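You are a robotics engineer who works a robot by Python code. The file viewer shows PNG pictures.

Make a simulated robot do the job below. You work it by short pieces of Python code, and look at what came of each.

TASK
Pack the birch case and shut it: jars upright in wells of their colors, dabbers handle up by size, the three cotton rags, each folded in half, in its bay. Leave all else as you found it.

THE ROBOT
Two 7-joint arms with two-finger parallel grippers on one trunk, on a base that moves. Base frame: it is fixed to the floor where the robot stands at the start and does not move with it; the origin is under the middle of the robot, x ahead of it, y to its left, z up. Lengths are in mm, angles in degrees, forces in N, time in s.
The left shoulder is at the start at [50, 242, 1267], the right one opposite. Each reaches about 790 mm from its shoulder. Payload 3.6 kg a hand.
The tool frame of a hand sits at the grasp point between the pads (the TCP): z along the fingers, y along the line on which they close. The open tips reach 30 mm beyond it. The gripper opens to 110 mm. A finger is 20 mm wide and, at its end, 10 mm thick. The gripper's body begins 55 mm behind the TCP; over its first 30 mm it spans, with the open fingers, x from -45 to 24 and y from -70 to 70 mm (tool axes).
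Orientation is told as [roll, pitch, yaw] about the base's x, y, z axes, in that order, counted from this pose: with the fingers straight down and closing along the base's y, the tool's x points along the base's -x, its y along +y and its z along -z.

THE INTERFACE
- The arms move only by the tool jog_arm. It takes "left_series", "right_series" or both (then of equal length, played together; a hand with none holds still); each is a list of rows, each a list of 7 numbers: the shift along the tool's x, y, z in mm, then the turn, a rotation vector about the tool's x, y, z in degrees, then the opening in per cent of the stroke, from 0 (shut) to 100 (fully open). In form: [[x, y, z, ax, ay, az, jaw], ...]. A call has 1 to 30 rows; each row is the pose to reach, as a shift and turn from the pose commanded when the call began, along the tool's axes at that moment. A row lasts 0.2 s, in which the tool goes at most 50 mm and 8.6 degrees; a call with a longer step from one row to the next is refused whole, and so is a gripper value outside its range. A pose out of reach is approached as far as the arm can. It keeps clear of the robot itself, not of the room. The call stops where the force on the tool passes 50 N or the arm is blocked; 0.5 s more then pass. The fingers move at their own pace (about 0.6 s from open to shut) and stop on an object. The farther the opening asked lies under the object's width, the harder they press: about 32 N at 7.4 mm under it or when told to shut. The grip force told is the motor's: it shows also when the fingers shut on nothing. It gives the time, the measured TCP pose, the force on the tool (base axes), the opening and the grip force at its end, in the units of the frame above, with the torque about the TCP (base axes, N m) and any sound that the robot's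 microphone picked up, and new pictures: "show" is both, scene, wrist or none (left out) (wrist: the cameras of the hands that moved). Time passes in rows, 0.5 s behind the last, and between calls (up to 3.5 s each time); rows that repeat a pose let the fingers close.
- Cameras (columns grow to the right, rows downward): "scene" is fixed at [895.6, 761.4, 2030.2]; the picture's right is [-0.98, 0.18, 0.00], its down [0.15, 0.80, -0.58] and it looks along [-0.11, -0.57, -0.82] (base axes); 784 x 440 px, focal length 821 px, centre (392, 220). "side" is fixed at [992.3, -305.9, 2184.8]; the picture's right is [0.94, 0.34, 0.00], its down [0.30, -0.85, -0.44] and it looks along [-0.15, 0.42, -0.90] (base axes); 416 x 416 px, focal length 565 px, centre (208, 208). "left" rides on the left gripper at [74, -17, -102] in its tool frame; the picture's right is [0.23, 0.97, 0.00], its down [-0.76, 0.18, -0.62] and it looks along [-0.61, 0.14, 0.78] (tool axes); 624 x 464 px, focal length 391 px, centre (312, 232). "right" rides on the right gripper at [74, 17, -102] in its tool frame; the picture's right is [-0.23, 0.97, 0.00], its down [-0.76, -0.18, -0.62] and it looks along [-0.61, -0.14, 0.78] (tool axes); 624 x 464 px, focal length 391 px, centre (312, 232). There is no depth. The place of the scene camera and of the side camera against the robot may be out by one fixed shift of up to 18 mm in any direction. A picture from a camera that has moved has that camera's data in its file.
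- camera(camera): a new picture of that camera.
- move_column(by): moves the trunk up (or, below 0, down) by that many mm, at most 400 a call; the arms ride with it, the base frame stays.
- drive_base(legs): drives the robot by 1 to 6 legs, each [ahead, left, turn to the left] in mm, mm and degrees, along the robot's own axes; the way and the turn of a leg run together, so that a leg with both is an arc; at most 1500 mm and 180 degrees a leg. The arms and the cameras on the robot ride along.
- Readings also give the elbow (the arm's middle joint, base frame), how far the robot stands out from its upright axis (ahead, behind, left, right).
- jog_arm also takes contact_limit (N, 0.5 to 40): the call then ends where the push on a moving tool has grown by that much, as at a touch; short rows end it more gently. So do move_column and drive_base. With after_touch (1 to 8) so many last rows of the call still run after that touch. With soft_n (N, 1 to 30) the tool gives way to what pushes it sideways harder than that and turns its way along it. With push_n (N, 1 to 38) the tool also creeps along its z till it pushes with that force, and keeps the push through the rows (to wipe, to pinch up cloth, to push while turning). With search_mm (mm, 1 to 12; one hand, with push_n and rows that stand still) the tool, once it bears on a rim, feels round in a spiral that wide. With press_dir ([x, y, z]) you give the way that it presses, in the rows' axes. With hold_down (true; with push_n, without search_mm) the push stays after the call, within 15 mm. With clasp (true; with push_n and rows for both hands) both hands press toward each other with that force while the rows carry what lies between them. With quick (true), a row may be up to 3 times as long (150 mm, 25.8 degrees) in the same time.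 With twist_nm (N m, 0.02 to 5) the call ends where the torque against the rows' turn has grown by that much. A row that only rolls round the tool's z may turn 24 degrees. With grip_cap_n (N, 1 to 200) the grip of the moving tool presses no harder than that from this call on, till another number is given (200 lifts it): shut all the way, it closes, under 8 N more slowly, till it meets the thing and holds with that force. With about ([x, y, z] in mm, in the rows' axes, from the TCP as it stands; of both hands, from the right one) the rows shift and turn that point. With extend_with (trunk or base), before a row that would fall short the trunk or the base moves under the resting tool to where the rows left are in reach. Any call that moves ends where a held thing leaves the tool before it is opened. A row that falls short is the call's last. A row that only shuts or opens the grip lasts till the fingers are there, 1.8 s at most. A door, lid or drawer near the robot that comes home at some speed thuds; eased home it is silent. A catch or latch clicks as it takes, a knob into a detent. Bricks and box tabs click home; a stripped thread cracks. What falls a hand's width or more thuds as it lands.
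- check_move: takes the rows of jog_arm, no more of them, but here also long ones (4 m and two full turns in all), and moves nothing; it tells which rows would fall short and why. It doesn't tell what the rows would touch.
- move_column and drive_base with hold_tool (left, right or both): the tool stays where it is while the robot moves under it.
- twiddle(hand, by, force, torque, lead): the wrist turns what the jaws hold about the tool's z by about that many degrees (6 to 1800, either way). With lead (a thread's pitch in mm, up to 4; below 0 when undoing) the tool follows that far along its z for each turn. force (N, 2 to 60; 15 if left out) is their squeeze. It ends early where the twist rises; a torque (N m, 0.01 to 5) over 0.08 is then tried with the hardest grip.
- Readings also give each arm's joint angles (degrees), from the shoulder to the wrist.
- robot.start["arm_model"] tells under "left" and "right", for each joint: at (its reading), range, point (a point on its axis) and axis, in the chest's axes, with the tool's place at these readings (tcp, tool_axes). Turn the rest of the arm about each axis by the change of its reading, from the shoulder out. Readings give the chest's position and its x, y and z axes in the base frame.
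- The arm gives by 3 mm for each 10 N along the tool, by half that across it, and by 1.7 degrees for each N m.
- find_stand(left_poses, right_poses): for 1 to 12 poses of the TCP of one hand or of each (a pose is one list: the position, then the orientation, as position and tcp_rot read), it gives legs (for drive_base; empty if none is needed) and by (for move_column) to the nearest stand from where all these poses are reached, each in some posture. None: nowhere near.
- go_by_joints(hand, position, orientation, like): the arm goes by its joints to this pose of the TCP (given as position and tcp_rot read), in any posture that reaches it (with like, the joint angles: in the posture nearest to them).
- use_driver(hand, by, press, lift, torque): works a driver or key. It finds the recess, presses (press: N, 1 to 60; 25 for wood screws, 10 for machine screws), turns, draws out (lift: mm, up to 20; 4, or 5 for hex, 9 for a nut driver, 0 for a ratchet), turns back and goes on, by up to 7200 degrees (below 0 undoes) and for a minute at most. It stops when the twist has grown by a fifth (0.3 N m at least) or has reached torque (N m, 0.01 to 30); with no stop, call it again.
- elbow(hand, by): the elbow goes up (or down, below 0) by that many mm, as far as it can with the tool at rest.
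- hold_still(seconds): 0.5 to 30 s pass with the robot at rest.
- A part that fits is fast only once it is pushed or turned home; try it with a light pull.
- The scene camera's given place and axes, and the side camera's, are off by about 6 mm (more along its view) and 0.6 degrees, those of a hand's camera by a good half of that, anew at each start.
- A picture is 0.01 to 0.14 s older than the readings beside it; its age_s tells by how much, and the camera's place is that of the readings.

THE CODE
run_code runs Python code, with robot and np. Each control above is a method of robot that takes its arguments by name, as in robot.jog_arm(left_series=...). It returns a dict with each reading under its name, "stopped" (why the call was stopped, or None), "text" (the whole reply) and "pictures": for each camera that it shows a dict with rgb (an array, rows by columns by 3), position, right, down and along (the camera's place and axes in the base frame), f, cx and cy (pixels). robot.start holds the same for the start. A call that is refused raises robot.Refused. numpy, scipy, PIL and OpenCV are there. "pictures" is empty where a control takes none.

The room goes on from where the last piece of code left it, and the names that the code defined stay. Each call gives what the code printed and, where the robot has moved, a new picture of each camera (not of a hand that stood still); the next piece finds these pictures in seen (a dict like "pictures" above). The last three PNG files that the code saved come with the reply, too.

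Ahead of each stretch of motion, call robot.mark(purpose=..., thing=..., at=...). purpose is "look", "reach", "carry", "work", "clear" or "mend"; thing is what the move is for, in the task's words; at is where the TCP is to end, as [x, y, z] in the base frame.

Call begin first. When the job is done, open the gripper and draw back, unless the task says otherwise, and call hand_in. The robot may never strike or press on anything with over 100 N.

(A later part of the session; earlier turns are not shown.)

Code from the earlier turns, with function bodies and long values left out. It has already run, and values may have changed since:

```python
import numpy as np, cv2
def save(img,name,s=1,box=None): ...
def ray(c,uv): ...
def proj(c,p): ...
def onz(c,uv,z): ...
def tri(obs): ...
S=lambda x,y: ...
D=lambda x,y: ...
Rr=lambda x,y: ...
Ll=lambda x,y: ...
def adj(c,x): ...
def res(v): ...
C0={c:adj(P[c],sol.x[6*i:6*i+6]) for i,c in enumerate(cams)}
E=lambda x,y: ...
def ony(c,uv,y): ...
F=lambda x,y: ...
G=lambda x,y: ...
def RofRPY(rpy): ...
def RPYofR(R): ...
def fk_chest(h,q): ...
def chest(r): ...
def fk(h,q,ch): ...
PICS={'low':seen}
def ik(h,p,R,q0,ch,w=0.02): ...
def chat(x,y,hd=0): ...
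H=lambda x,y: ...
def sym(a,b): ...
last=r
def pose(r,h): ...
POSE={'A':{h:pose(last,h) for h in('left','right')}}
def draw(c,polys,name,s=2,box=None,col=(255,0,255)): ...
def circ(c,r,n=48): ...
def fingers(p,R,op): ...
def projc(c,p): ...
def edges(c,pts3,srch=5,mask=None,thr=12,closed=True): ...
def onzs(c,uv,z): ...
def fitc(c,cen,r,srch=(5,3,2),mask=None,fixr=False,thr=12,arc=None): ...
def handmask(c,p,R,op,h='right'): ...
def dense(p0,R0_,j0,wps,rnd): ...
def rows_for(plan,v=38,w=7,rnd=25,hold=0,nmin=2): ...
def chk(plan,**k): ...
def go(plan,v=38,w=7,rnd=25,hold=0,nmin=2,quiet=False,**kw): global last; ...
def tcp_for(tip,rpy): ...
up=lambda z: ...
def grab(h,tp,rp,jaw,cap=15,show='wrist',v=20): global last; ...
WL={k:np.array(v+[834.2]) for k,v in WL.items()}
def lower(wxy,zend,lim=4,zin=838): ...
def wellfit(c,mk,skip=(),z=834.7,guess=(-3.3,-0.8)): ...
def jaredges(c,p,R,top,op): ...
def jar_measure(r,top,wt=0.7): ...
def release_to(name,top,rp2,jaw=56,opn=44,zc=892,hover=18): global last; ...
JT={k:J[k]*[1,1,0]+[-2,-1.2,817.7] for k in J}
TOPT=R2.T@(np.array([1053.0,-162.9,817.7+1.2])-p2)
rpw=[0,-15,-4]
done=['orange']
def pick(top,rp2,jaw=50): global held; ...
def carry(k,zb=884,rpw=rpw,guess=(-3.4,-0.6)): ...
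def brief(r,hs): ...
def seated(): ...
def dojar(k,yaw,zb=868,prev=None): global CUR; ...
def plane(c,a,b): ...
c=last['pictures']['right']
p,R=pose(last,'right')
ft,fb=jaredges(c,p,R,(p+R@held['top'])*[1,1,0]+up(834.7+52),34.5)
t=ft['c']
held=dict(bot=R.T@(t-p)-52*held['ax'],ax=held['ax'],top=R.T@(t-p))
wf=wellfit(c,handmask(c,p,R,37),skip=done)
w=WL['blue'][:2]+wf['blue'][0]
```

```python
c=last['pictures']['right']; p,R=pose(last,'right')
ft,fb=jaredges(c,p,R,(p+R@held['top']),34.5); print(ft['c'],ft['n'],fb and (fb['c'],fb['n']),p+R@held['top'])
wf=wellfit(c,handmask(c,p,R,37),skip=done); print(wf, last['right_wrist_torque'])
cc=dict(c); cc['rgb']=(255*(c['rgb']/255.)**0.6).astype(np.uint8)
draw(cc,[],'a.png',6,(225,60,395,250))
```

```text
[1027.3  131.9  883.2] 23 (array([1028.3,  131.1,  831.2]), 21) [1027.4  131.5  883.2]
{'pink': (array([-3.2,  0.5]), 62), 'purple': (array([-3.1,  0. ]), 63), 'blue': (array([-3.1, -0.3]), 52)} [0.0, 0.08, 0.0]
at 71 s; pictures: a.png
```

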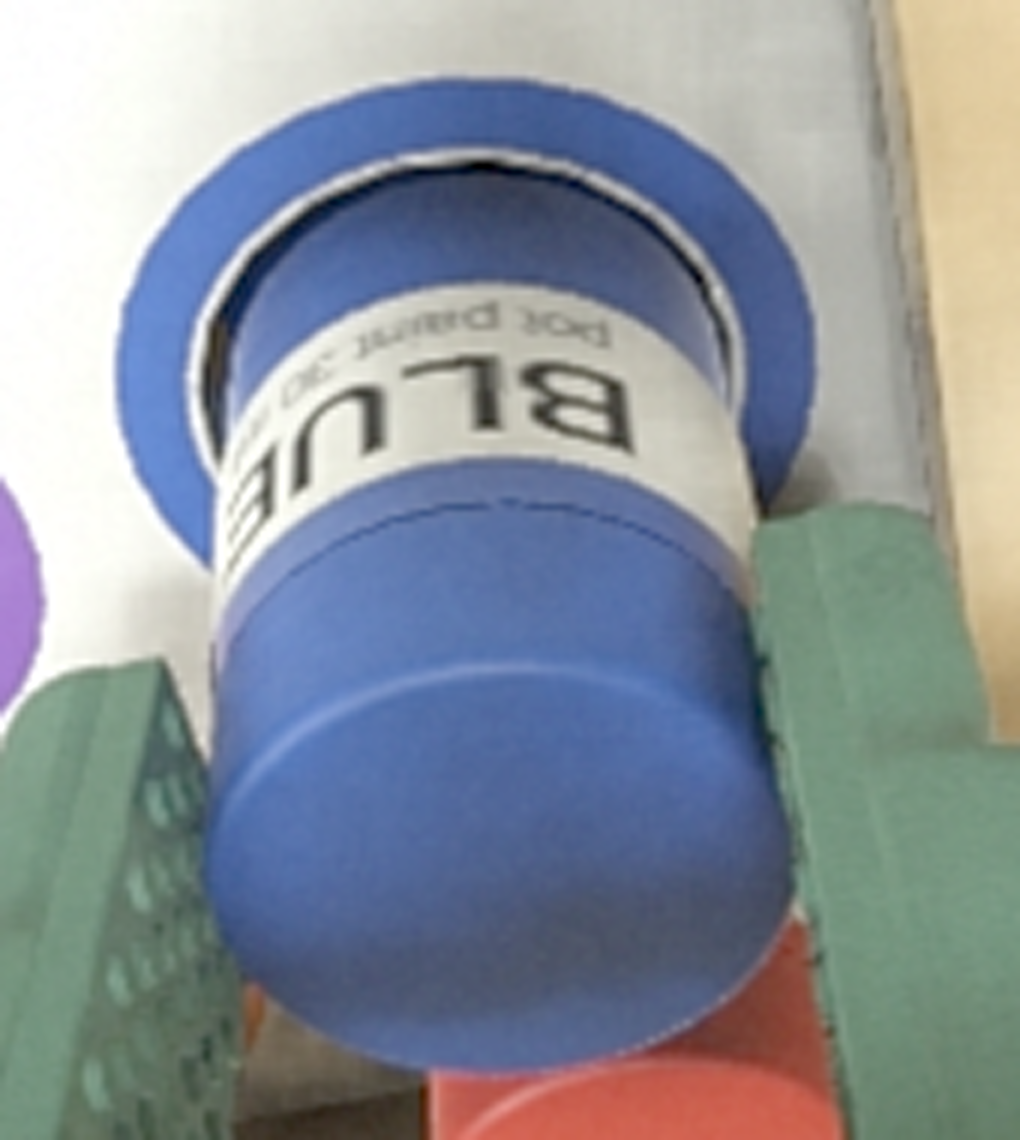

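```python
r=lower([1028.3,131.0],812,zin=829.5,lim=5)
```

```text
shift [ 0.9 -0.6 -1.7]
  right [1021.2  133.   880.6] [  0.  -14.9  -3.9] F [ 0.4  0.  -0.5] open 34.5 grip 12.2 q [ 118.    0. -106.   80. -116.   89. -123.]
  STOP stopped in row 6 (right hand): the force on the tool changed by as much as was asked; the commanded pose now l []
bottom at [1028.3  130.7  817. ]
at 73 s; pictures: scene, right, side
```

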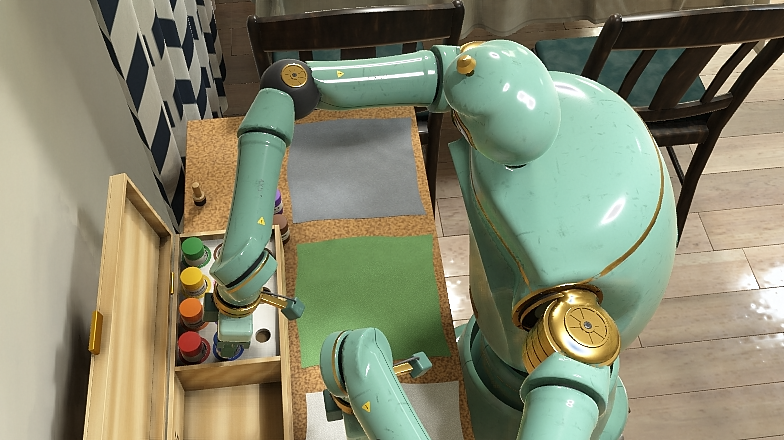

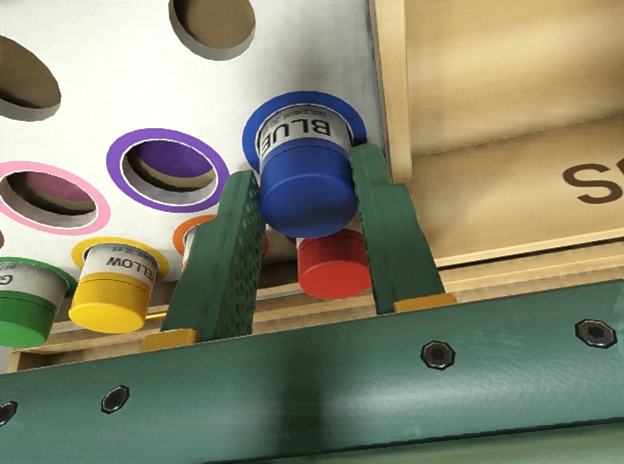

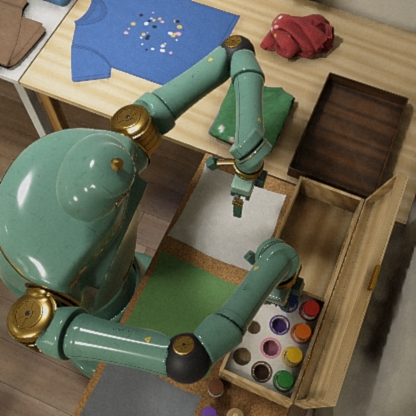

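```python
_jm=jar_measure
def jar_measure(r,top):
    t=np.array(top,float); t[2]=817.9
    return _jm(r,t,wt=0.0)
def carry(k,zb=884,rpw=rpw,guess=(-3.2,-0.5)):
    global held
    p,R=pose(last,'right'); Rw=RofRPY(rpw); b=Rw@held['bot']
    hov=np.array([WL[k][0]+guess[0],WL[k][1]+guess[1],843])-b
    robot.mark(purpose='carry',thing=k+' jar',at=list(hov-up(26)))
    a=p.copy(); a[2]=min(zb,876)-b[2]; e=hov.copy(); e[2]=zb-b[2]
    r=go({'right':[(a,R,0),(e,Rw,0),(hov,Rw,0)]},rnd=20,show='wrist')
    c=r['pictures']['right']; p,R=pose(r,'right'); mk=handmask(c,p,R,37)
    wf=wellfit(c,mk,skip=done,guess=guess); print('  wells',wf)
    ft,_=jaredges(c,p,R,p+R@held['top'],34.5); sl=ft['c']-(p+R@held['top']); print('  slip',sl); assert np.linalg.norm(sl)<2
    for kk in('top','bot'): held[kk]=held[kk]+0.5*R.T@sl
    ws=np.array([v[1]/(1+np.linalg.norm(WL[j]-WL[k])/40)**2 for j,v in wf.items()]); ds=np.array([v[0] for v in wf.values()])
    d=ws@ds/ws.sum(); assert np.abs(ds-d).max()<2.0
    return WL[k][:2]+d
r=dojar('purple',-15,prev='blue')
```

```text
right [ 926.1 -175.5  863.9] [  0.3 -14.8 -15.2] F [0.5 0.1 0.1] open 56.6 grip 0.1 q [ 128.   59. -119.  129. -128.   87. -120.]
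  jar [ 932.8 -177.   817.9] 24 bottom (array([ 934.5, -177.8,  765.9]), 25) dz -0.1 -> [ 932.8 -177.   817.9]
  right [ 928.1 -174.3  828.9] [ -0.3 -14.9 -14.7] F [ 0.7  0.1 -0.2] open 34.5 grip 15.8 q [ 122.   57. -121.  128. -133.   84. -116.]
  jar [ 932.9 -177.3  817.9] 23 bottom None dz 0 -> [ 932.9 -177.3  817.9]
  held [-2.4 -1.6 12. ]
  right [1018.5   72.5  907.2] [  0.  -15.3  -4.4] F [ 0.4  0.  -0.6] open 34.5 grip 16.0 q [ 122.   12. -106.   91. -116.   90. -123.]
  wells {'brown': (array([-3.5,  1.2]), 72), 'pink': (array([-3.6,  0.5]), 72), 'purple': (array([-3.5, -0.1]), 57)}
  slip [0.5 0.  0. ]
shift [ 0.1  1.1 -6.2]
  right [1019.1   73.5  880.7] [  0.  -14.6  -4.4] F [-0.7 -0.2 -0.4] open 34.5 grip 16.0 q [ 119.   11. -107.   90. -117.   88. -122.]
  STOP stopped in row 9 (right hand): the force on the tool changed by as much as was asked; the commanded pose now l []
bottom at [1024.3   71.7  817.7]
at 84 s; pictures: scene, right, side
```

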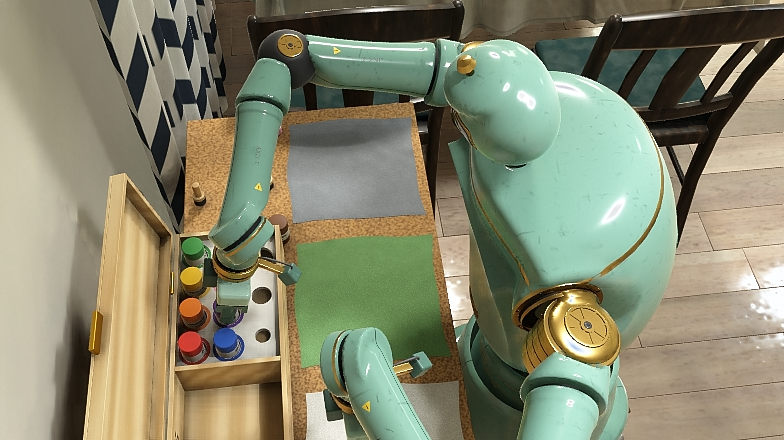

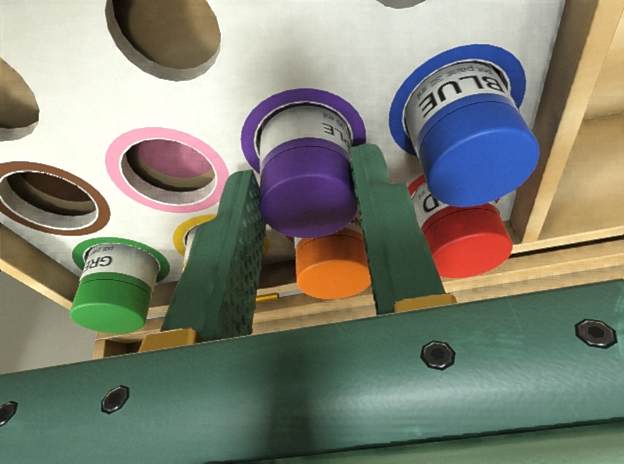

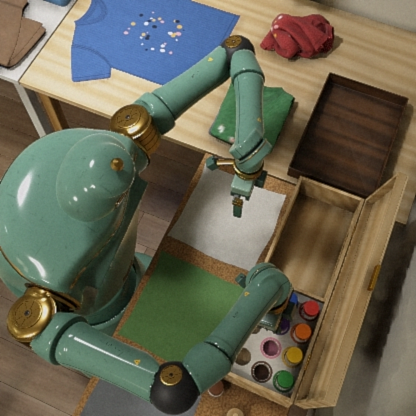

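```python
r=dojar('pink',-25,prev='purple')
for yaw in(35,45,-95):
    rp2=[0,-15,yaw]; tp=JT['brown']-RofRPY(rp2)@TOPT
    print(yaw,end=' '); p,R=pose(last,'right')
    chk({'right':[(p+up(43),R,44),(tp+up(88),rp2,50),(tp,rp2,50)]},rnd=20)
    print(ik('right',tp,RofRPY(rp2),np.array(last['right_joint angles']),chest(last)))
```

```text
right [ 908.9 -376.2  865.6] [ -0.3 -14.9 -24.4] F [0.6 0.1 0.1] open 56.6 grip 0.1 q [ 136.   89. -124.  118. -132.   94. -154.]
  jar [ 916.  -380.4  817.9] 25 bottom (array([ 916.7, -381.1,  765.9]), 25) dz 1.9 -> [ 916.  -380.4  817.9]
  right [ 911.7 -376.9  830.1] [  0.3 -15.1 -25.5] F [1.1 0.1 1.4] open 34.5 grip 15.4 q [ 131.   88. -126.  116. -131.   85. -148.]
  jar [ 915.7 -380.8  817.9] 22 bottom (array([ 916.6, -381.7,  765.9]), 25) dz 0.7 -> [ 915.7 -380.8  817.9]
  held [-1.9 -1.9 13.1]
  right [1014.8   14.7  905. ] [ -0.2 -15.   -4. ] F [ 0.4 -0.2 -0.5] open 34.5 grip 15.7 q [ 120.   22. -104.   99. -120.   92. -127.]
  wells {'brown': (array([-2.8,  0.1]), 72), 'pink': (array([-2.8, -0.2]), 54)}
  slip [-0.  -0.4  0. ]
shift [ 1.2 -1.3 -2.8]
  right [1016.8   13.1  881.2] [  0.3 -14.9  -3.7] F [ 0.3  0.  -0.4] open 34.5 grip 16.0 q [ 118.   22. -105.   99. -122.   90. -126.]
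  STOP stopped in row 8 (right hand): the force on the tool changed by as much as was asked; the commanded pose now l []
bottom at [1021.7   10.8  817. ]
35 every row is in reach
(array([ 117.9,   55.3, -115. ,  127.2, -123.7,   73. , -160.9]), np.float64(0.005750168298385566), np.float64(0.0009227811556665159))
45 every row is in reach
(array([ 126.4,   53.3, -125.3,  125.9, -115.4,   63.7, -170. ]), np.float64(0.013679191907813748), np.float64(0.0029626413699624945))
-95 every row is in reach
(array([ 108.7,   37.8, -103.3,  112.5, -132.7,  114.2,  -48. ]), np.float64(0.007273998464314316), np.float64(0.001498354998340916))
at 98 s; pictures: scene, right, side
```

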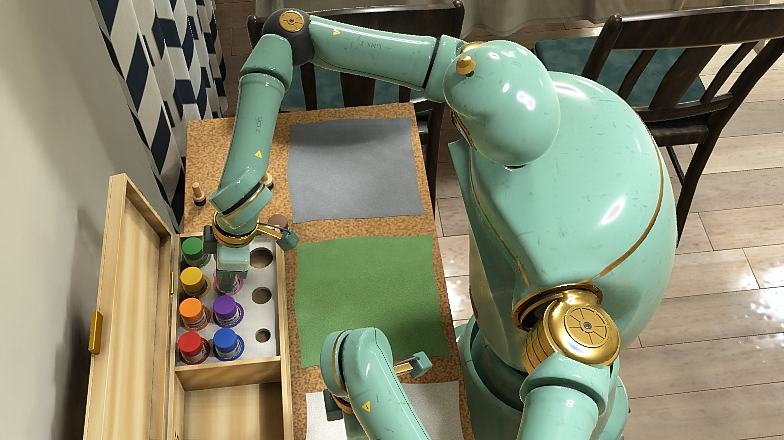

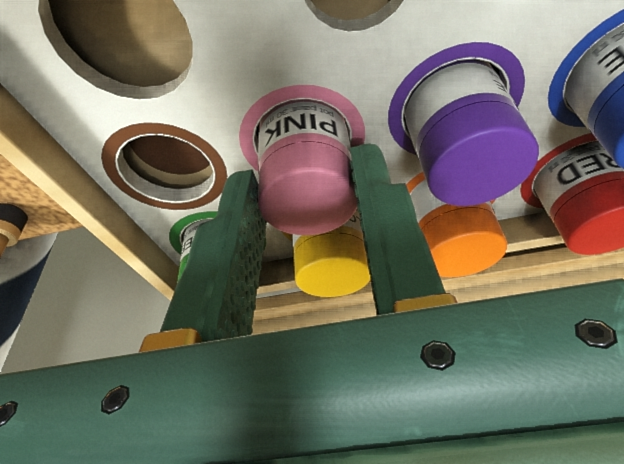

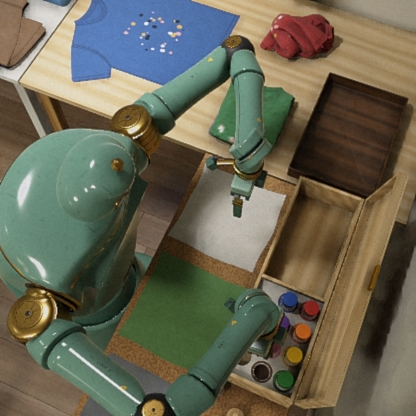

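```python
assert seated(); done.append('pink'); CUR='pink jar'
rp2=[0,-15,42]
r=release_to('brown jar',JT['brown'],rp2,jaw=52)
top=jar_measure(r,JT['brown'])
print('corner',onz(PICS['A']['right'],(124.5,145.5),849), tri([(PICS['A']['right'],(124.5,145.5)),(C0['scene'],S(516,579))]))
PICS['brown1']=r['pictures']; POSE['brown1']={'right':pose(r,'right')}
```

```text
right [ 921.4 -118.5  864.5] [  0.1 -15.3  41.7] F [0.3 0.  0.4] open 50.6 grip 0.1 q [ 138.   52. -131.  128. -108.   62. -167.]
  jar [ 928.8 -116.1  817.9] 21 bottom (array([ 930.6, -115.3,  765.9]), 25) dz -0.2 -> [ 928.8 -116.1  817.9]
corner [927.2 -82.8 849. ] (array([927. , -82.4, 848.9]), [array([ 0.7, -0.6]), array([-0.1, -0.2])])
at 101 s; pictures: scene, right, side
```

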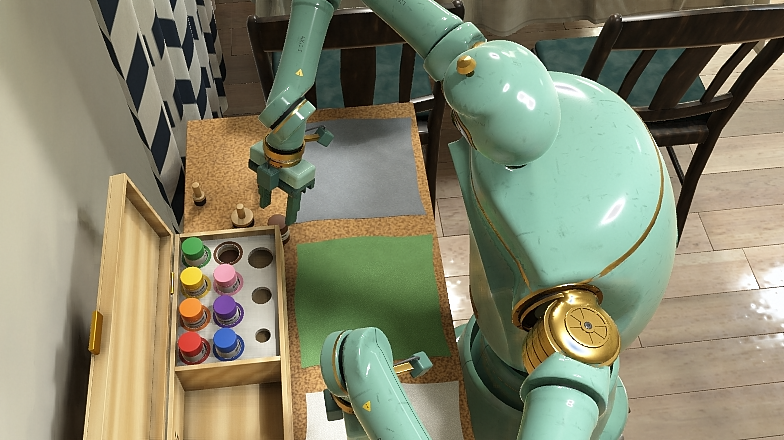

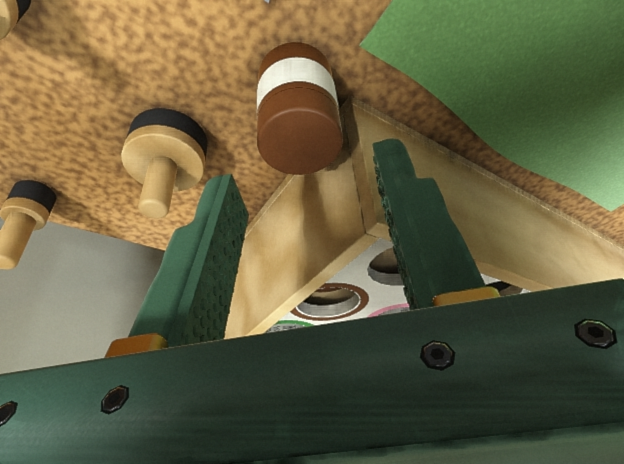

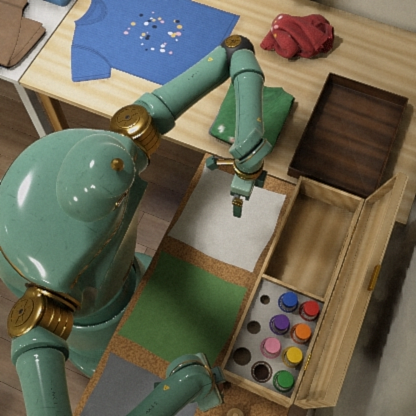

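```python
pick(top,rp2,jaw=48); w=carry('brown',zb=870); r=lower(w,812)
c=PICS['brown1']['right']
save(np.hstack([c['rgb'][80:290,0:230],PICS['o2']['right']['rgb'][80:290,100:330]]),'a.png',3)
```

```text
right [ 923.6 -119.6  829.4] [ -0.1 -14.7  42.2] F [ 1.1 -0.2  1.6] open 34.5 grip 12.8 q [ 132.   50. -132.  126. -113.   59. -164.]
  jar [ 929.1 -115.4  817.9] 24 bottom None dz 0 -> [ 929.1 -115.4  817.9]
  held [-3.7 -0.5 12.9]
  right [1010.4  -48.3  906.9] [  0. -15.  -4.] F [ 0.4  0.1 -0.4] open 34.5 grip 12.2 q [ 137.   27. -125.  106. -103.   72. -124.]
  wells {'brown': (array([-3. ,  0.3]), 56)}
  slip [-1.5 -0.8  0. ]
shift [ 0.9  1.1 -5.4]
  right [1011.4  -47.4  881.2] [  0.  -14.9  -4. ] F [-0.3  0.3 -0.1] open 34.5 grip 12.5 q [ 134.   26. -126.  105. -105.   70. -121.]
  STOP stopped in row 9 (right hand): the force on the tool changed by as much as was asked; the commanded pose now l []
bottom at [1017.7  -48.7  817.7]
at 109 s; pictures: scene, right, side, a.png
```

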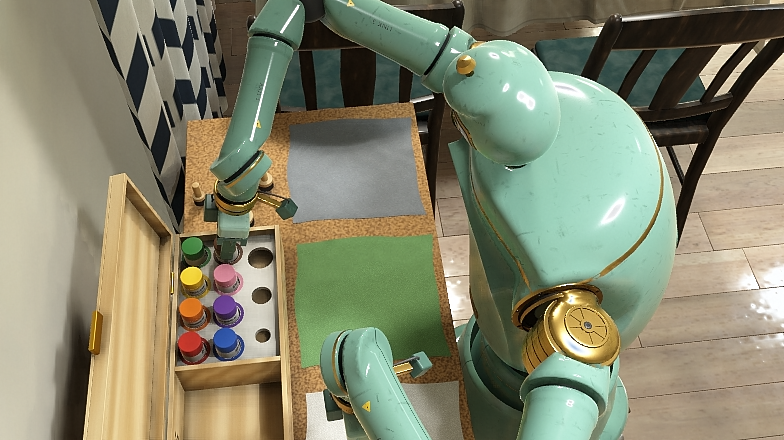

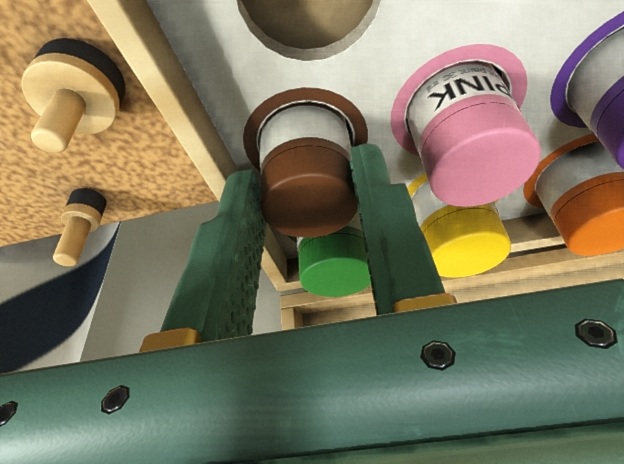

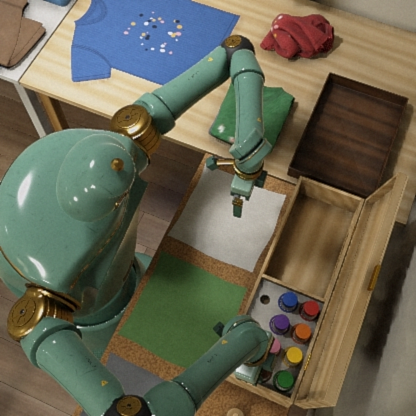

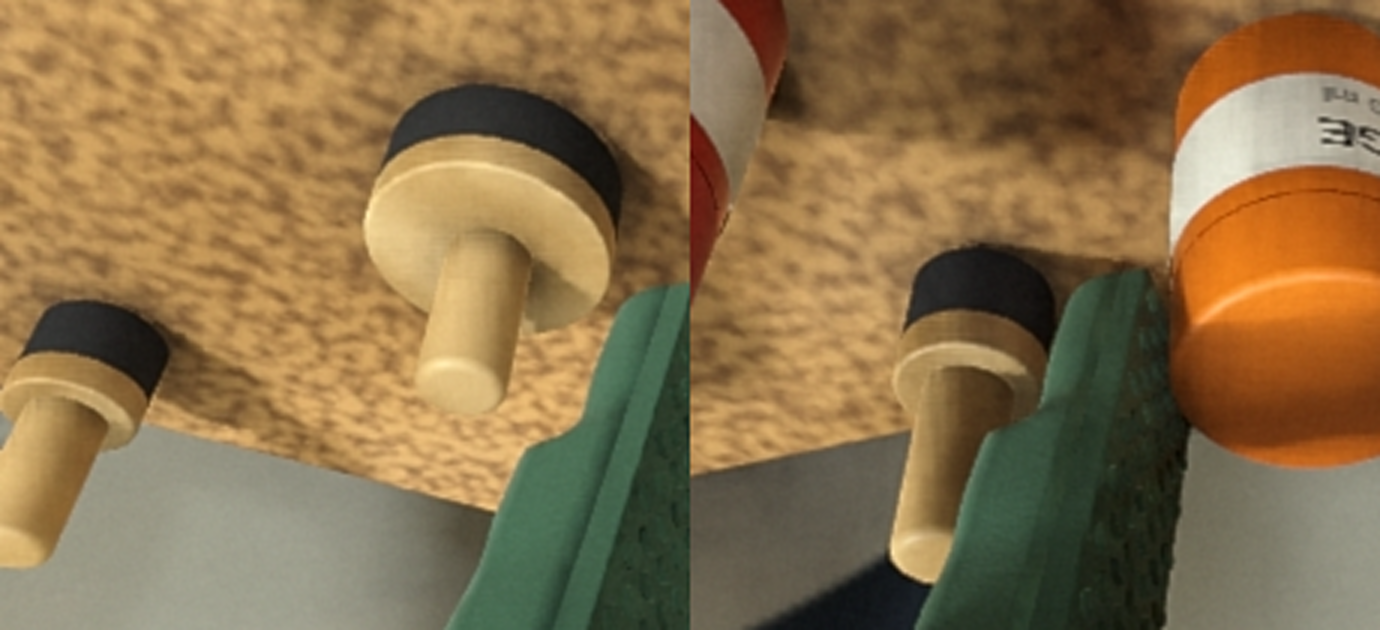

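```python
cN=last['pictures']['right']; PICS['brown4']=last['pictures']
cb=PICS['brown1']['right']
print('L',*tri([(cb,(153.7,207.3)),(cN,(47,137)),(PICS['o2']['right'],(246,47))]))
print('S',*tri([(cb,(7,262)),(cN,(65,258.5)),(PICS['o2']['right'],(178.3,265))]))
DT={}
for k,uv in(('L',S(359,507)),('M',S(450,356)),('S',S(181,421))):
    DT[k]=onz(C0['scene'],uv,816)+[-2,-1.2,3.2]; print(k,DT[k])
def dab_polys(top,r,hh=22,H=54):
    b=np.array(top)-up(H); return [circ(top,6.5),circ(b,r),circ(b+up(hh),r),circ(b+up(15),r)]
RD={'L':20,'M':15,'S':11}
draw(cN,dab_polys(DT['L'],20)+dab_polys(DT['S'],11),'a.png',4,(0,20,160,290))
draw(cb,dab_polys(DT['L'],20)+dab_polys(DT['S'],11),'b.png',4,(0,90,230,290))
```

```text
L [ 992.6 -160.3  817. ] [array([ 2. , -2.5]), array([0.3, 4.5]), array([-0.6, -2.1])]
S [1067.2 -221.6  819.8] [array([-0.6, -2.1]), array([-2.9,  1.8]), array([ 5.4, -0.4])]
L [ 992.2 -159.6  819.2]
M [ 943.  -240.4  819.2]
S [1069.6 -224.3  819.2]
at 109 s; pictures: a.png, b.png
```

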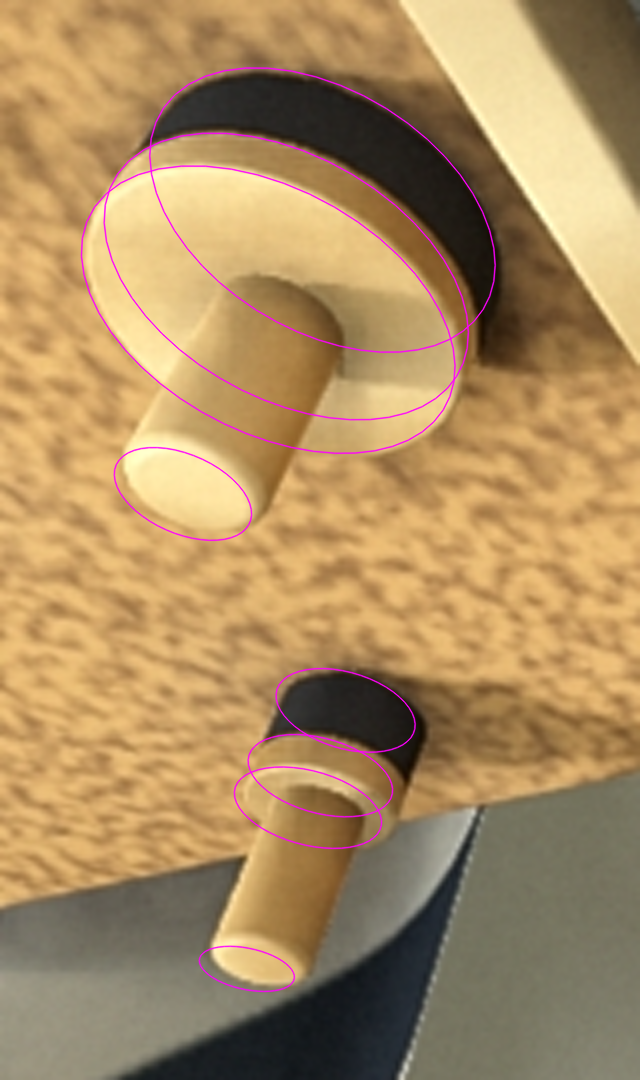

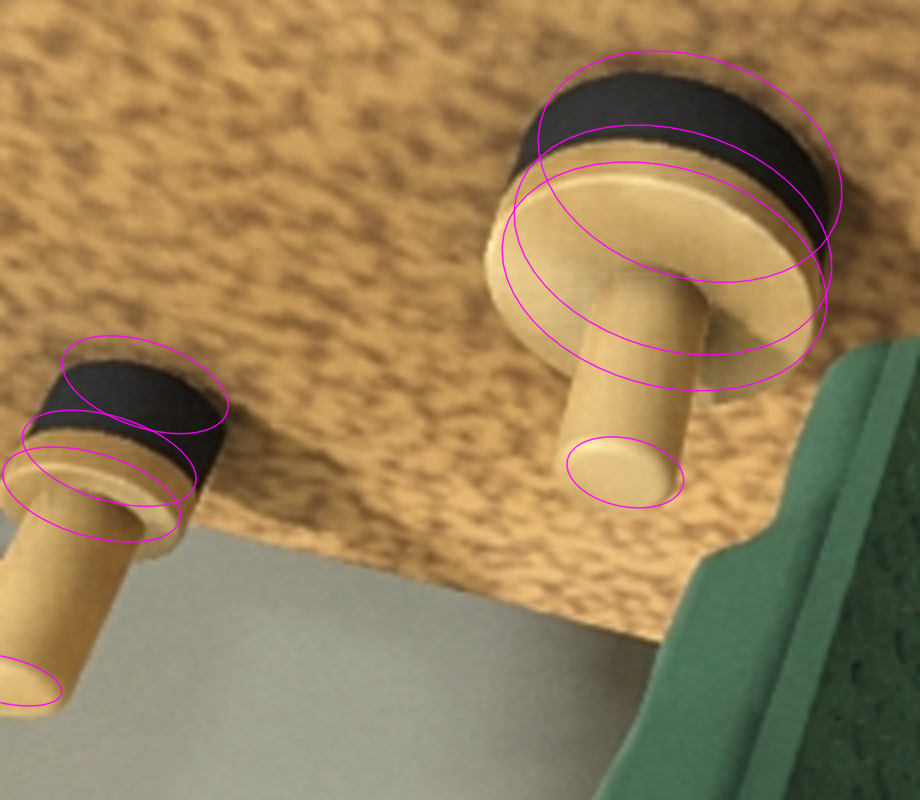

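```python
assert seated(); done.append('brown'); CUR='brown jar'
DT={'L':np.array([992.5,-159.8,817.9]),'M':np.array([943,-240.4,817.9]),'S':np.array([1068.5,-222.5,817.9])}
rp2=[0,-15,-12]
r=release_to('small dabber',DT['S'],rp2,jaw=36)
def dab_measure(r,top,rad,fixr=False,show=None):
    c=r['pictures']['right']; p,R=pose(r,'right'); top=np.array(top,float)
    mk=handmask(c,p,R,r['right_opening']+3)
    ang=np.degrees(np.arctan2(*(top-c['position'])[[1,0]])); da=lambda a,b:abs((a-b+180)%360-180)
    cd=dict(c); cd['rgb']=np.clip(c['rgb'].astype(float)*1.0,0,255)
    f1=fitc(c,top-up(37),rad,(5,2.5,1.5),None,fixr=fixr,thr=25,arc=lambda a:da(a,ang+180)<78)
    f2=fitc(c,f1['c']-up(15),f1['r'],(3,2,1.5),None,fixr=True,thr=15,arc=lambda a:da(a,ang+180)<65)
    f3=fitc(c,f1['c']+up(37),6.8,(4,2.5,1.5),mk,fixr=True,thr=10,arc=lambda a:da(a,ang)<70)
    for n,f in(('foam/wood',f1),('base',f2),('handle top',f3)): print('  ',n,f and (f['c'],round(float(f['r']),2),f['n'],round(f['rms'],2)))
    if show: draw(c,[circ(f['c'],f['r']) for f in(f1,f2,f3) if f],show,5,(230,40,390,250))
    return f1,f2,f3
fs=dab_measure(r,DT['S'],11.2,show='a.png')
```

```text
right [1061.  -221.2  864.6] [ -0.1 -14.6 -12.1] F [0.5 0.2 0.1] open 37.5 grip 0.0 q [ 129.   46. -126.   94. -108.   73. -143.]
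   foam/wood (array([1069.7, -223.7,  780.9]), 11.3, 31, 0.05)
   base (array([1070.6, -224. ,  765.9]), 11.3, 26, 0.05)
   handle top (array([1069.9, -223.8,  817.9]), 6.8, 26, 0.16)
at 112 s; pictures: scene, right, side, a.png
```

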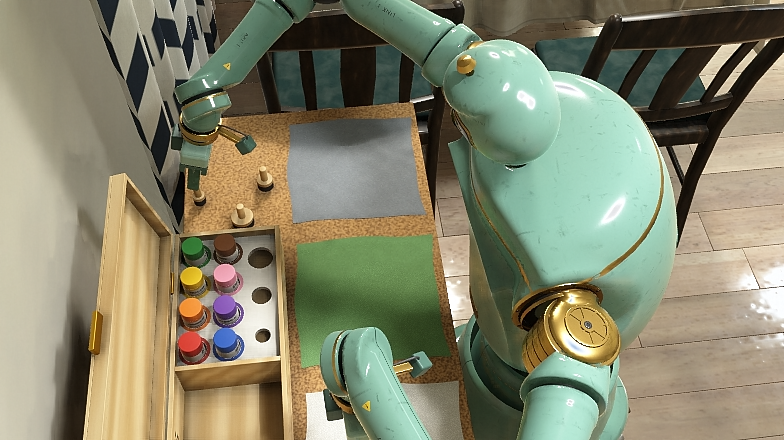

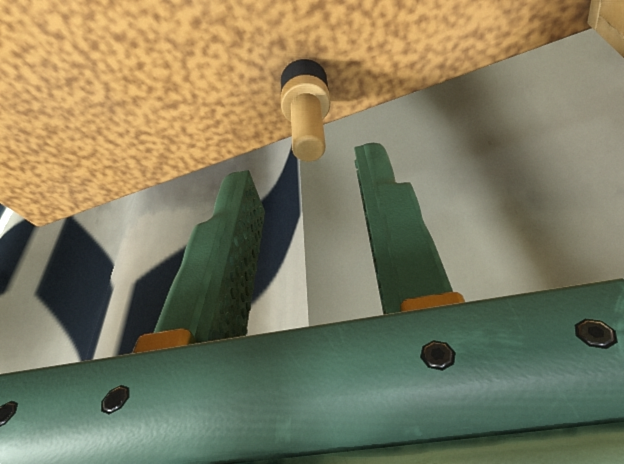

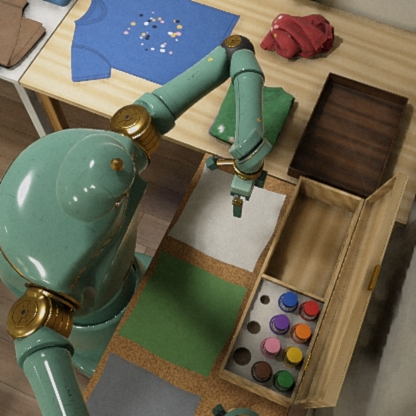

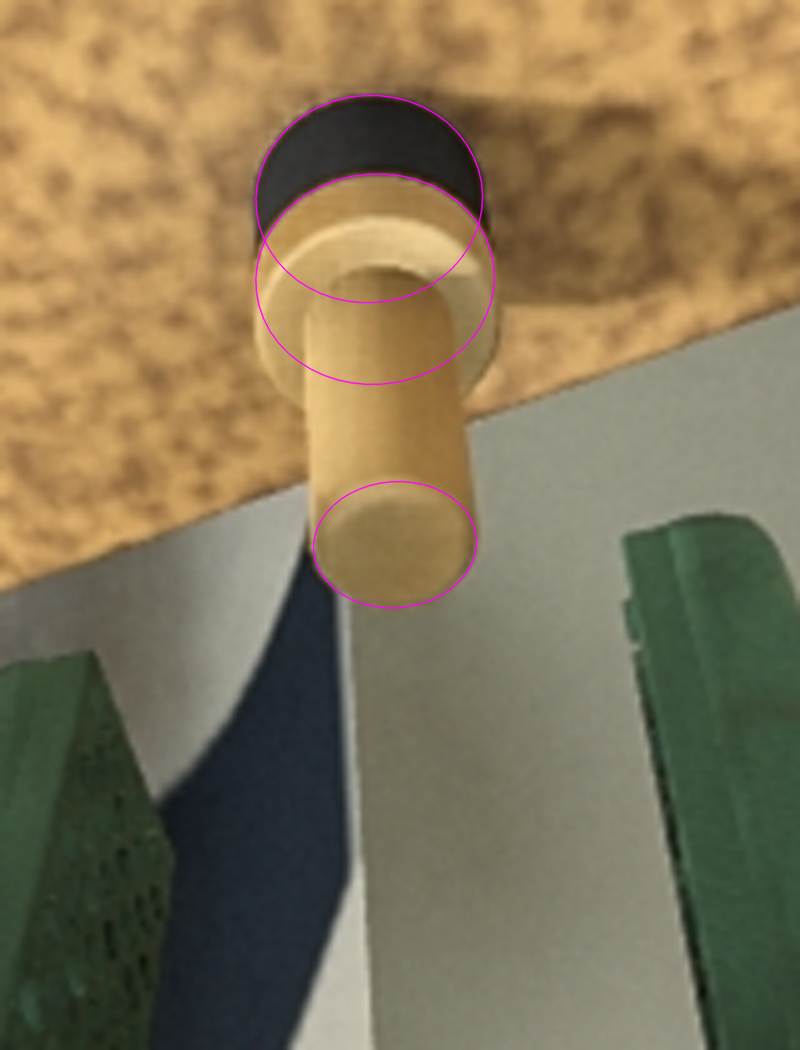

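```python
HO={'L':(np.array([966.0,-30.6,834.7]),21.65),'M':(np.array([970.5,44.5,834.7]),16.77),'S':(np.array([975,119.6,834.7]),12.9)}
NM={'L':'large dabber','M':'medium dabber','S':'small dabber'}
def dpick(k,top,rp2,rad):
    global held
    Rg=RofRPY(rp2); r=grab('right',top-Rg@(TOPT+[0,-0.3,-1]),rp2,26)
    assert 10<r['right_opening']<17,'grip'
    f1,f2,f3=dab_measure(r,top,rad,fixr=True); p,R=pose(r,'right')
    b=f1['c']-up(15); assert np.linalg.norm((b-top)[:2])<3
    held=dict(bot=R.T@(b-p),ax=R.T@up(1),top=R.T@(b+up(52)-p)); print('  held',held['top'])
def dcarry(k,rad,zb):
    p,R=pose(last,'right'); Rw=RofRPY(rpw); b=Rw@held['bot']; h0=HO[k][0]+[-2.8,-0.2,0]
    hov=h0*[1,1,0]+up(845)-b
    robot.mark(purpose='carry',thing=NM[k],at=list(hov-up(28)))
    a=p.copy(); a[2]=min(zb,880)-b[2]; e=hov.copy(); e[2]=zb-b[2]
    r=go({'right':[(a,R,0),(e,Rw,0),(hov,Rw,0)]},rnd=20,show='wrist')
    c=r['pictures']['right']; p,R=pose(r,'right'); mk=handmask(c,p,R,17).astype(np.uint8)
    t=p+R@held['top']
    f1,f2,f3=dab_measure(r,t,rad,fixr=True); print('  slip',f1['c']+up(37)-t)
    pts=np.vstack([circ(t-up(52),rad+0.5),circ(t-up(30),rad+0.5)])
    cv2.fillConvexPoly(mk,cv2.convexHull(np.round(proj(c,pts)).astype(np.int32)),1); mk=mk>0
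    f=fitc(c,h0,HO[k][1],(4,2,1.5),mk,fixr=True); print('  hole',f['c'],f['n'],f['rms'],'expected',h0)
    pl=[circ(f['c'],f['r']),circ(f1['c'],rad)]
    for j in HO:
        if j!=k:
            g=fitc(c,HO[j][0]+[-2.8,-0.2,0],HO[j][1],(4,2,1.5),mk,fixr=True)
            if g: print('  ',j,g['c']-HO[j][0],g['n']); pl.append(circ(g['c'],g['r']))
    print('  ',wellfit(c,mk,skip=('green','yellow','orange','red')))
    draw(c,pl,'a.png',4,(200,20,420,240))
    return f['c'][:2],f1['c']+up(37)-t
dpick('S',np.array([1069.9,-223.8,817.9]),rp2,11.3); w,sl=dcarry('S',11.3,886)
```

```text
right [1064.5 -220.3  828.7] [ -0.1 -15.1 -12.1] F [0.4 0.2 0.1] open 12.9 grip 14.6 q [ 124.   46. -126.   93. -111.   68. -140.]
   foam/wood (array([1069.3, -223.3,  780.9]), 11.3, 30, 0.08)
   base (array([1070.2, -223.9,  765.9]), 11.3, 26, 0.15)
   handle top (array([1069.8, -223.3,  817.9]), 6.8, 17, 0.14)
  held [-2.4 -1.9 11.8]
  right [965.5 121.  908.6] [  0.2 -14.9  -4.1] F [0.4 0.2 0.1] open 12.9 grip 14.2 q [ 129.    3. -111.   95. -106.   82. -111.]
   foam/wood (array([970.8, 119. , 860.8]), 11.3, 27, 0.11)
   base (array([971.6, 118.6, 845.8]), 11.3, 19, 0.06)
   handle top (array([971.4, 119. , 897.8]), 6.8, 16, 0.11)
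  slip [0.1 0.2 0. ]
  hole [971.1 120.  834.7] 42 0.0776861956946581 expected [972.2 119.4 834.7]
   L [-4.   2.1  0. ] 44
   M [-3.9  1.2  0. ] 72
   {'brown': (array([-4. ,  1.9]), 58), 'pink': (array([-4.2,  1.4]), 42)}
at 118 s; pictures: scene, right, side, a.png
```

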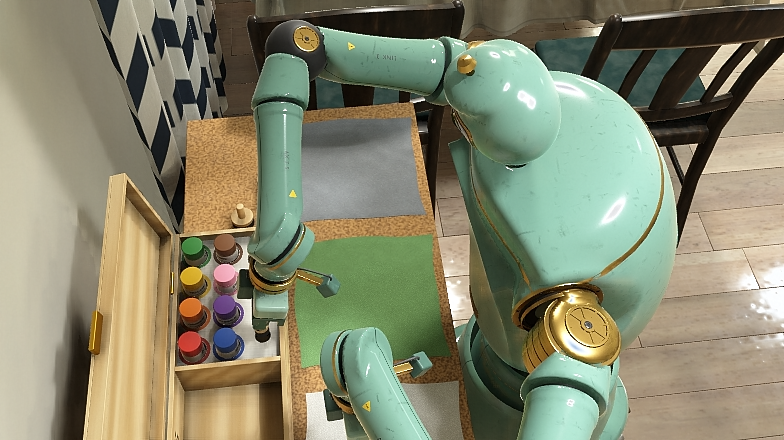

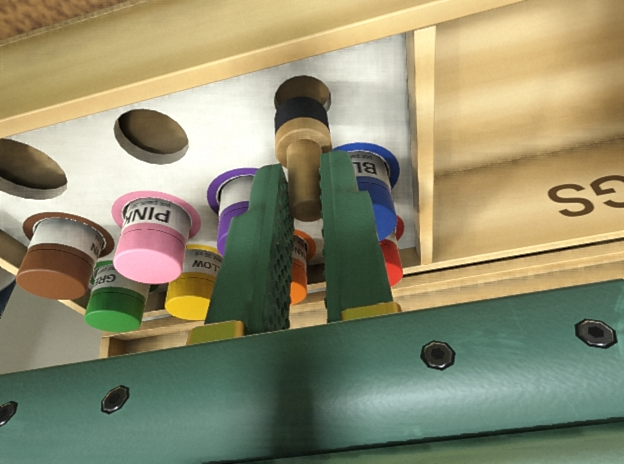

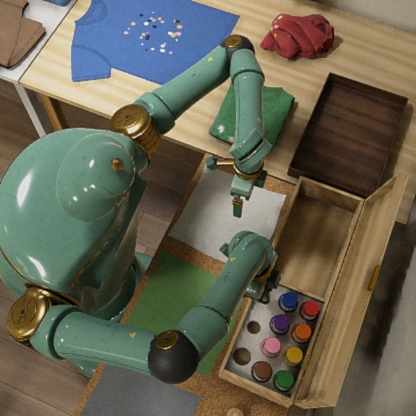

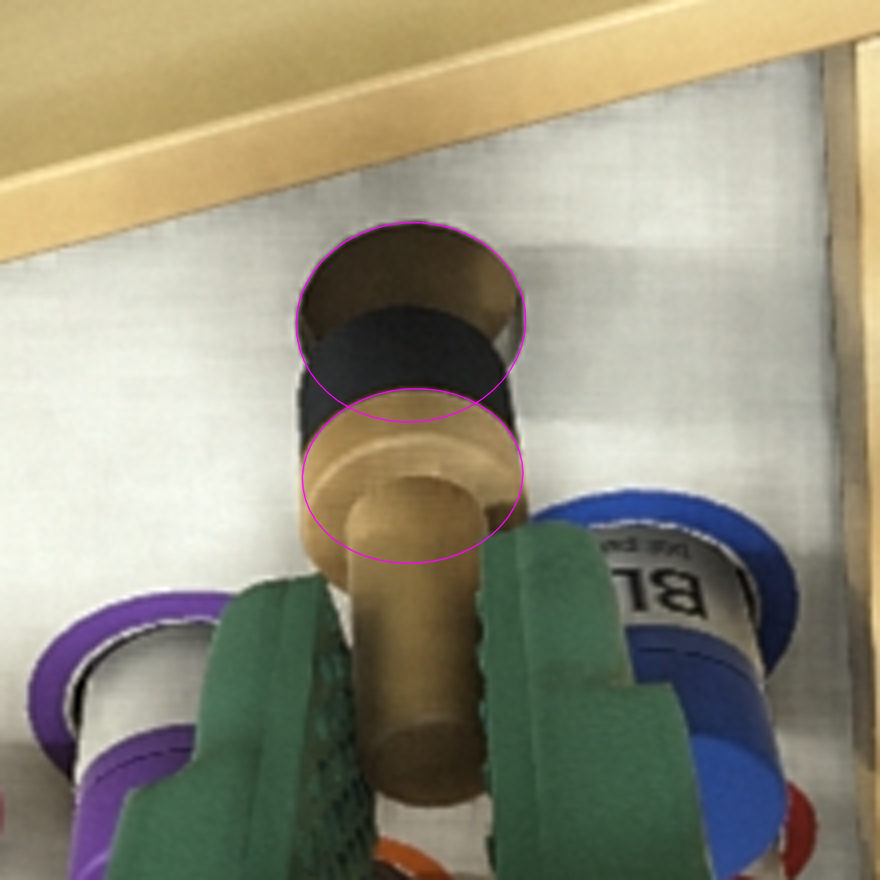

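```python
r=lower(w-[0.2,0],812)
assert seated(); CUR='small dabber'
rp2=[0,-15,-14]
r=release_to('medium dabber',DT['M'],rp2,jaw=36,opn=28)
fs=dab_measure(r,DT['M'],15.2); top=fs[0]['c']+up(37); rad=fs[0]['r']
assert np.linalg.norm(top-DT['M'])<5 and 14.5<rad<16
dpick('M',top,rp2,rad); w,sl=dcarry('M',rad,870)
```

```text
shift [ 0.2  1.3 -7.8]
  right [966.2 122.5 879.8] [  0.1 -15.3  -4.1] F [0.5 0.3 0. ] open 12.9 grip 14.7 q [ 127.    2. -113.   95. -109.   80. -108.]
  STOP stopped in row 9 (right hand): the force on the tool changed by as much as was asked; the commanded pose now l []
bottom at [971.6 120.4 817. ]
  right [ 935.7 -239.2  866.1] [ -0.3 -15.1 -13.6] F [0.7 0.2 0.1] open 36.8 grip 0.0 q [ 133.   68. -125.  125. -126.   85. -134.]
   foam/wood (array([ 943.9, -241.1,  780.9]), 15.31, 31, 0.07)
   base (array([ 944.7, -241.4,  765.9]), 15.31, 26, 0.05)
   handle top (array([ 944.4, -241.1,  817.9]), 6.8, 21, 0.15)
  right [ 939.2 -238.3  828.8] [  0.3 -14.9 -14.3] F [ 1.2 -0.2  1.5] open 12.9 grip 12.5 q [ 127.   67. -126.  123. -129.   79. -129.]
   foam/wood (array([ 943.6, -241. ,  780.9]), 15.31, 31, 0.06)
   base (array([ 944.3, -241.4,  765.9]), 15.31, 26, 0.11)
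   handle top (array([ 944.1, -241.4,  817.9]), 6.8, 17, 0.16)
  held [-1.9 -1.6 11.8]
  right [962.4  47.  906.1] [ -0.4 -15.   -3.7] F [0.6 0.4 0. ] open 12.9 grip 12.3 q [ 125.   18. -106.  107. -118.   90. -114.]
   foam/wood (array([967.2,  45. , 858.2]), 15.31, 28, 0.12)
   base (array([968. ,  44.4, 843.2]), 15.31, 22, 0.09)
   handle top (array([967.9,  45.1, 895.2]), 6.8, 17, 0.16)
  slip [0. 0. 0.]
  hole [967.6  45.  834.7] 36 0.068322220277497 expected [967.7  44.3 834.7]
   L [-2.9  0.9  0. ] 62
   S [-2.9  0.2  0. ] 50
   {'brown': (array([-2.9,  0.8]), 32), 'purple': (array([-2.8,  0.3]), 27), 'blue': (array([-2.8,  0.3]), 44)}
at 129 s; pictures: scene, right, side, a.png
```

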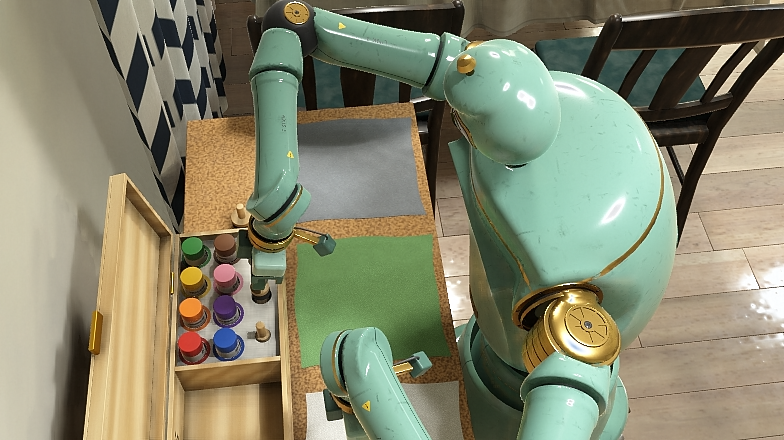

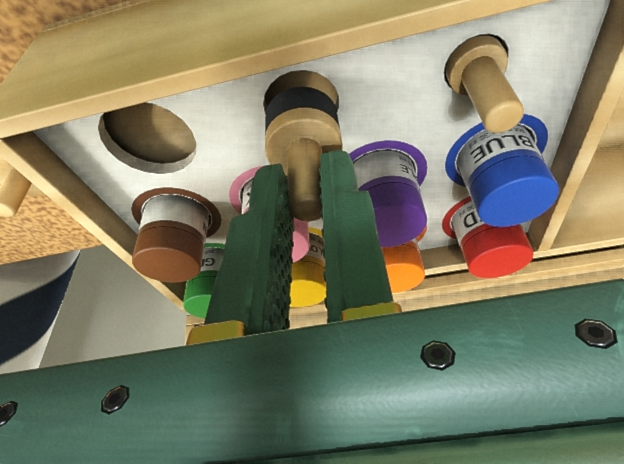

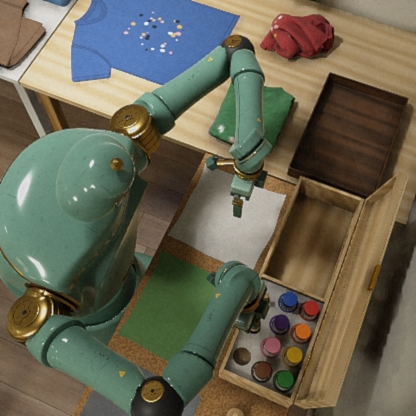

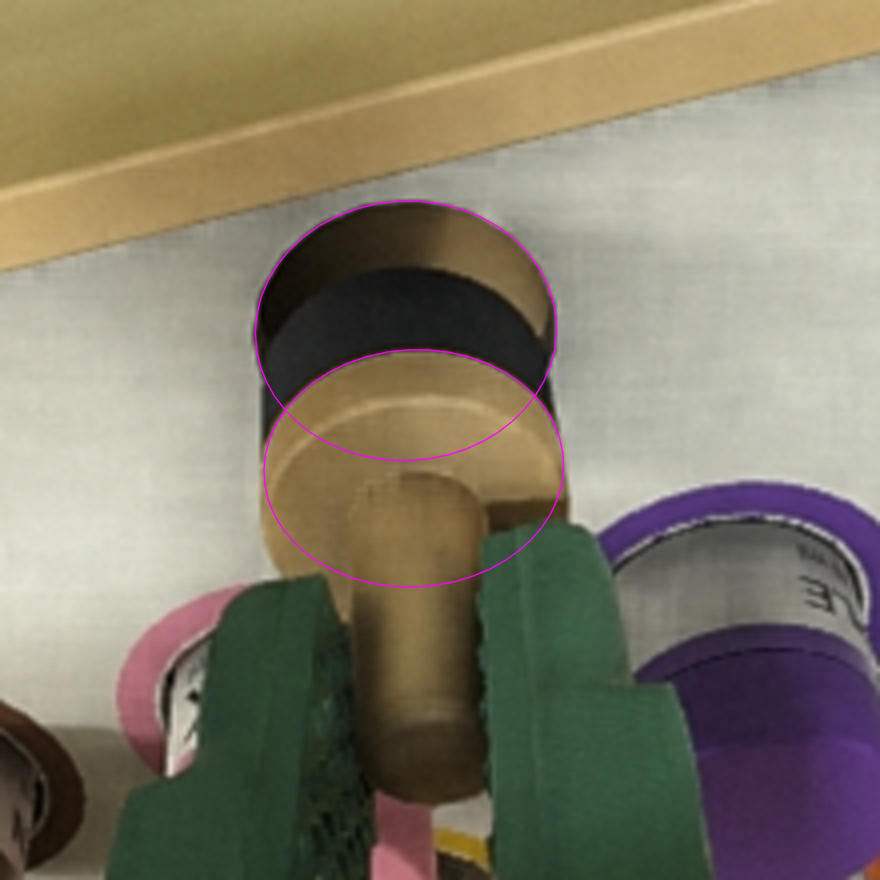

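```python
r=lower(w-[0.2,0],812)
assert seated(); CUR='medium dabber'
rp2=[0,-15,-8]
r=release_to('large dabber',DT['L'],rp2,jaw=36,opn=28)
fs=dab_measure(r,DT['L'],20.2); top=fs[0]['c']+up(37); rad=fs[0]['r']
assert np.linalg.norm(top-DT['L'])<5 and 19.3<rad<21
dpick('L',top,rp2,rad); w,sl=dcarry('L',rad,876)
```

```text
shift [ 0.2 -0.1 -5.2]
  right [962.2  47.7 880.3] [  0.4 -15.   -3.9] F [0.5 0.  0.1] open 12.9 grip 13.1 q [ 122.   18. -108.  108. -120.   87. -112.]
  STOP stopped in row 9 (right hand): the force on the tool changed by as much as was asked; the commanded pose now l []
bottom at [967.1  45.9 817.4]
  right [ 984.2 -159.6  865.3] [  0.1 -15.1  -8.2] F [0.8 0.2 0.3] open 36.8 grip 0.1 q [ 125.   51. -117.  116. -123.   82. -130.]
   foam/wood (array([ 992.7, -159.8,  780.9]), 20.36, 30, 0.07)
   base (array([ 993.4, -160. ,  765.9]), 20.36, 26, 0.06)
   handle top (array([ 992.2, -160.2,  817.9]), 6.8, 25, 0.23)
  right [ 987.3 -157.3  828. ] [  0.  -14.8  -8. ] F [0.8 0.  1.5] open 12.9 grip 14.4 q [ 120.   50. -118.  114. -126.   78. -127.]
   foam/wood (array([ 992.8, -159.8,  780.9]), 20.36, 29, 0.06)
   base (array([ 993.6, -160.1,  765.9]), 20.36, 26, 0.06)
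   handle top (array([ 993. , -160. ,  817.9]), 6.8, 18, 0.19)
  held [-3.1 -1.7 11.3]
  right [956.3 -27.5 905.7] [  0.  -15.3  -4.1] F [0.4 0.2 0.1] open 12.9 grip 14.0 q [ 126.   32. -109.  117. -120.   89. -118.]
   foam/wood (array([962.2, -29.5, 858.7]), 20.36, 28, 0.12)
   base (array([963.2, -30. , 843.7]), 20.36, 20, 0.06)
   handle top (array([962.5, -28.3, 895.7]), 6.8, 13, 0.34)
  slip [0.2 0.  0. ]
  hole [963.3 -30.  834.7] 20 0.1163754601465101 expected [963.2 -30.8 834.7]
   M [-2.7  0.4  0. ] 49
   {'pink': (array([-2.4,  0.7]), 34), 'purple': (array([-2.3,  0.6]), 46), 'blue': (array([-2.2,  0.6]), 23)}
at 139 s; pictures: scene, right, side, a.png
```

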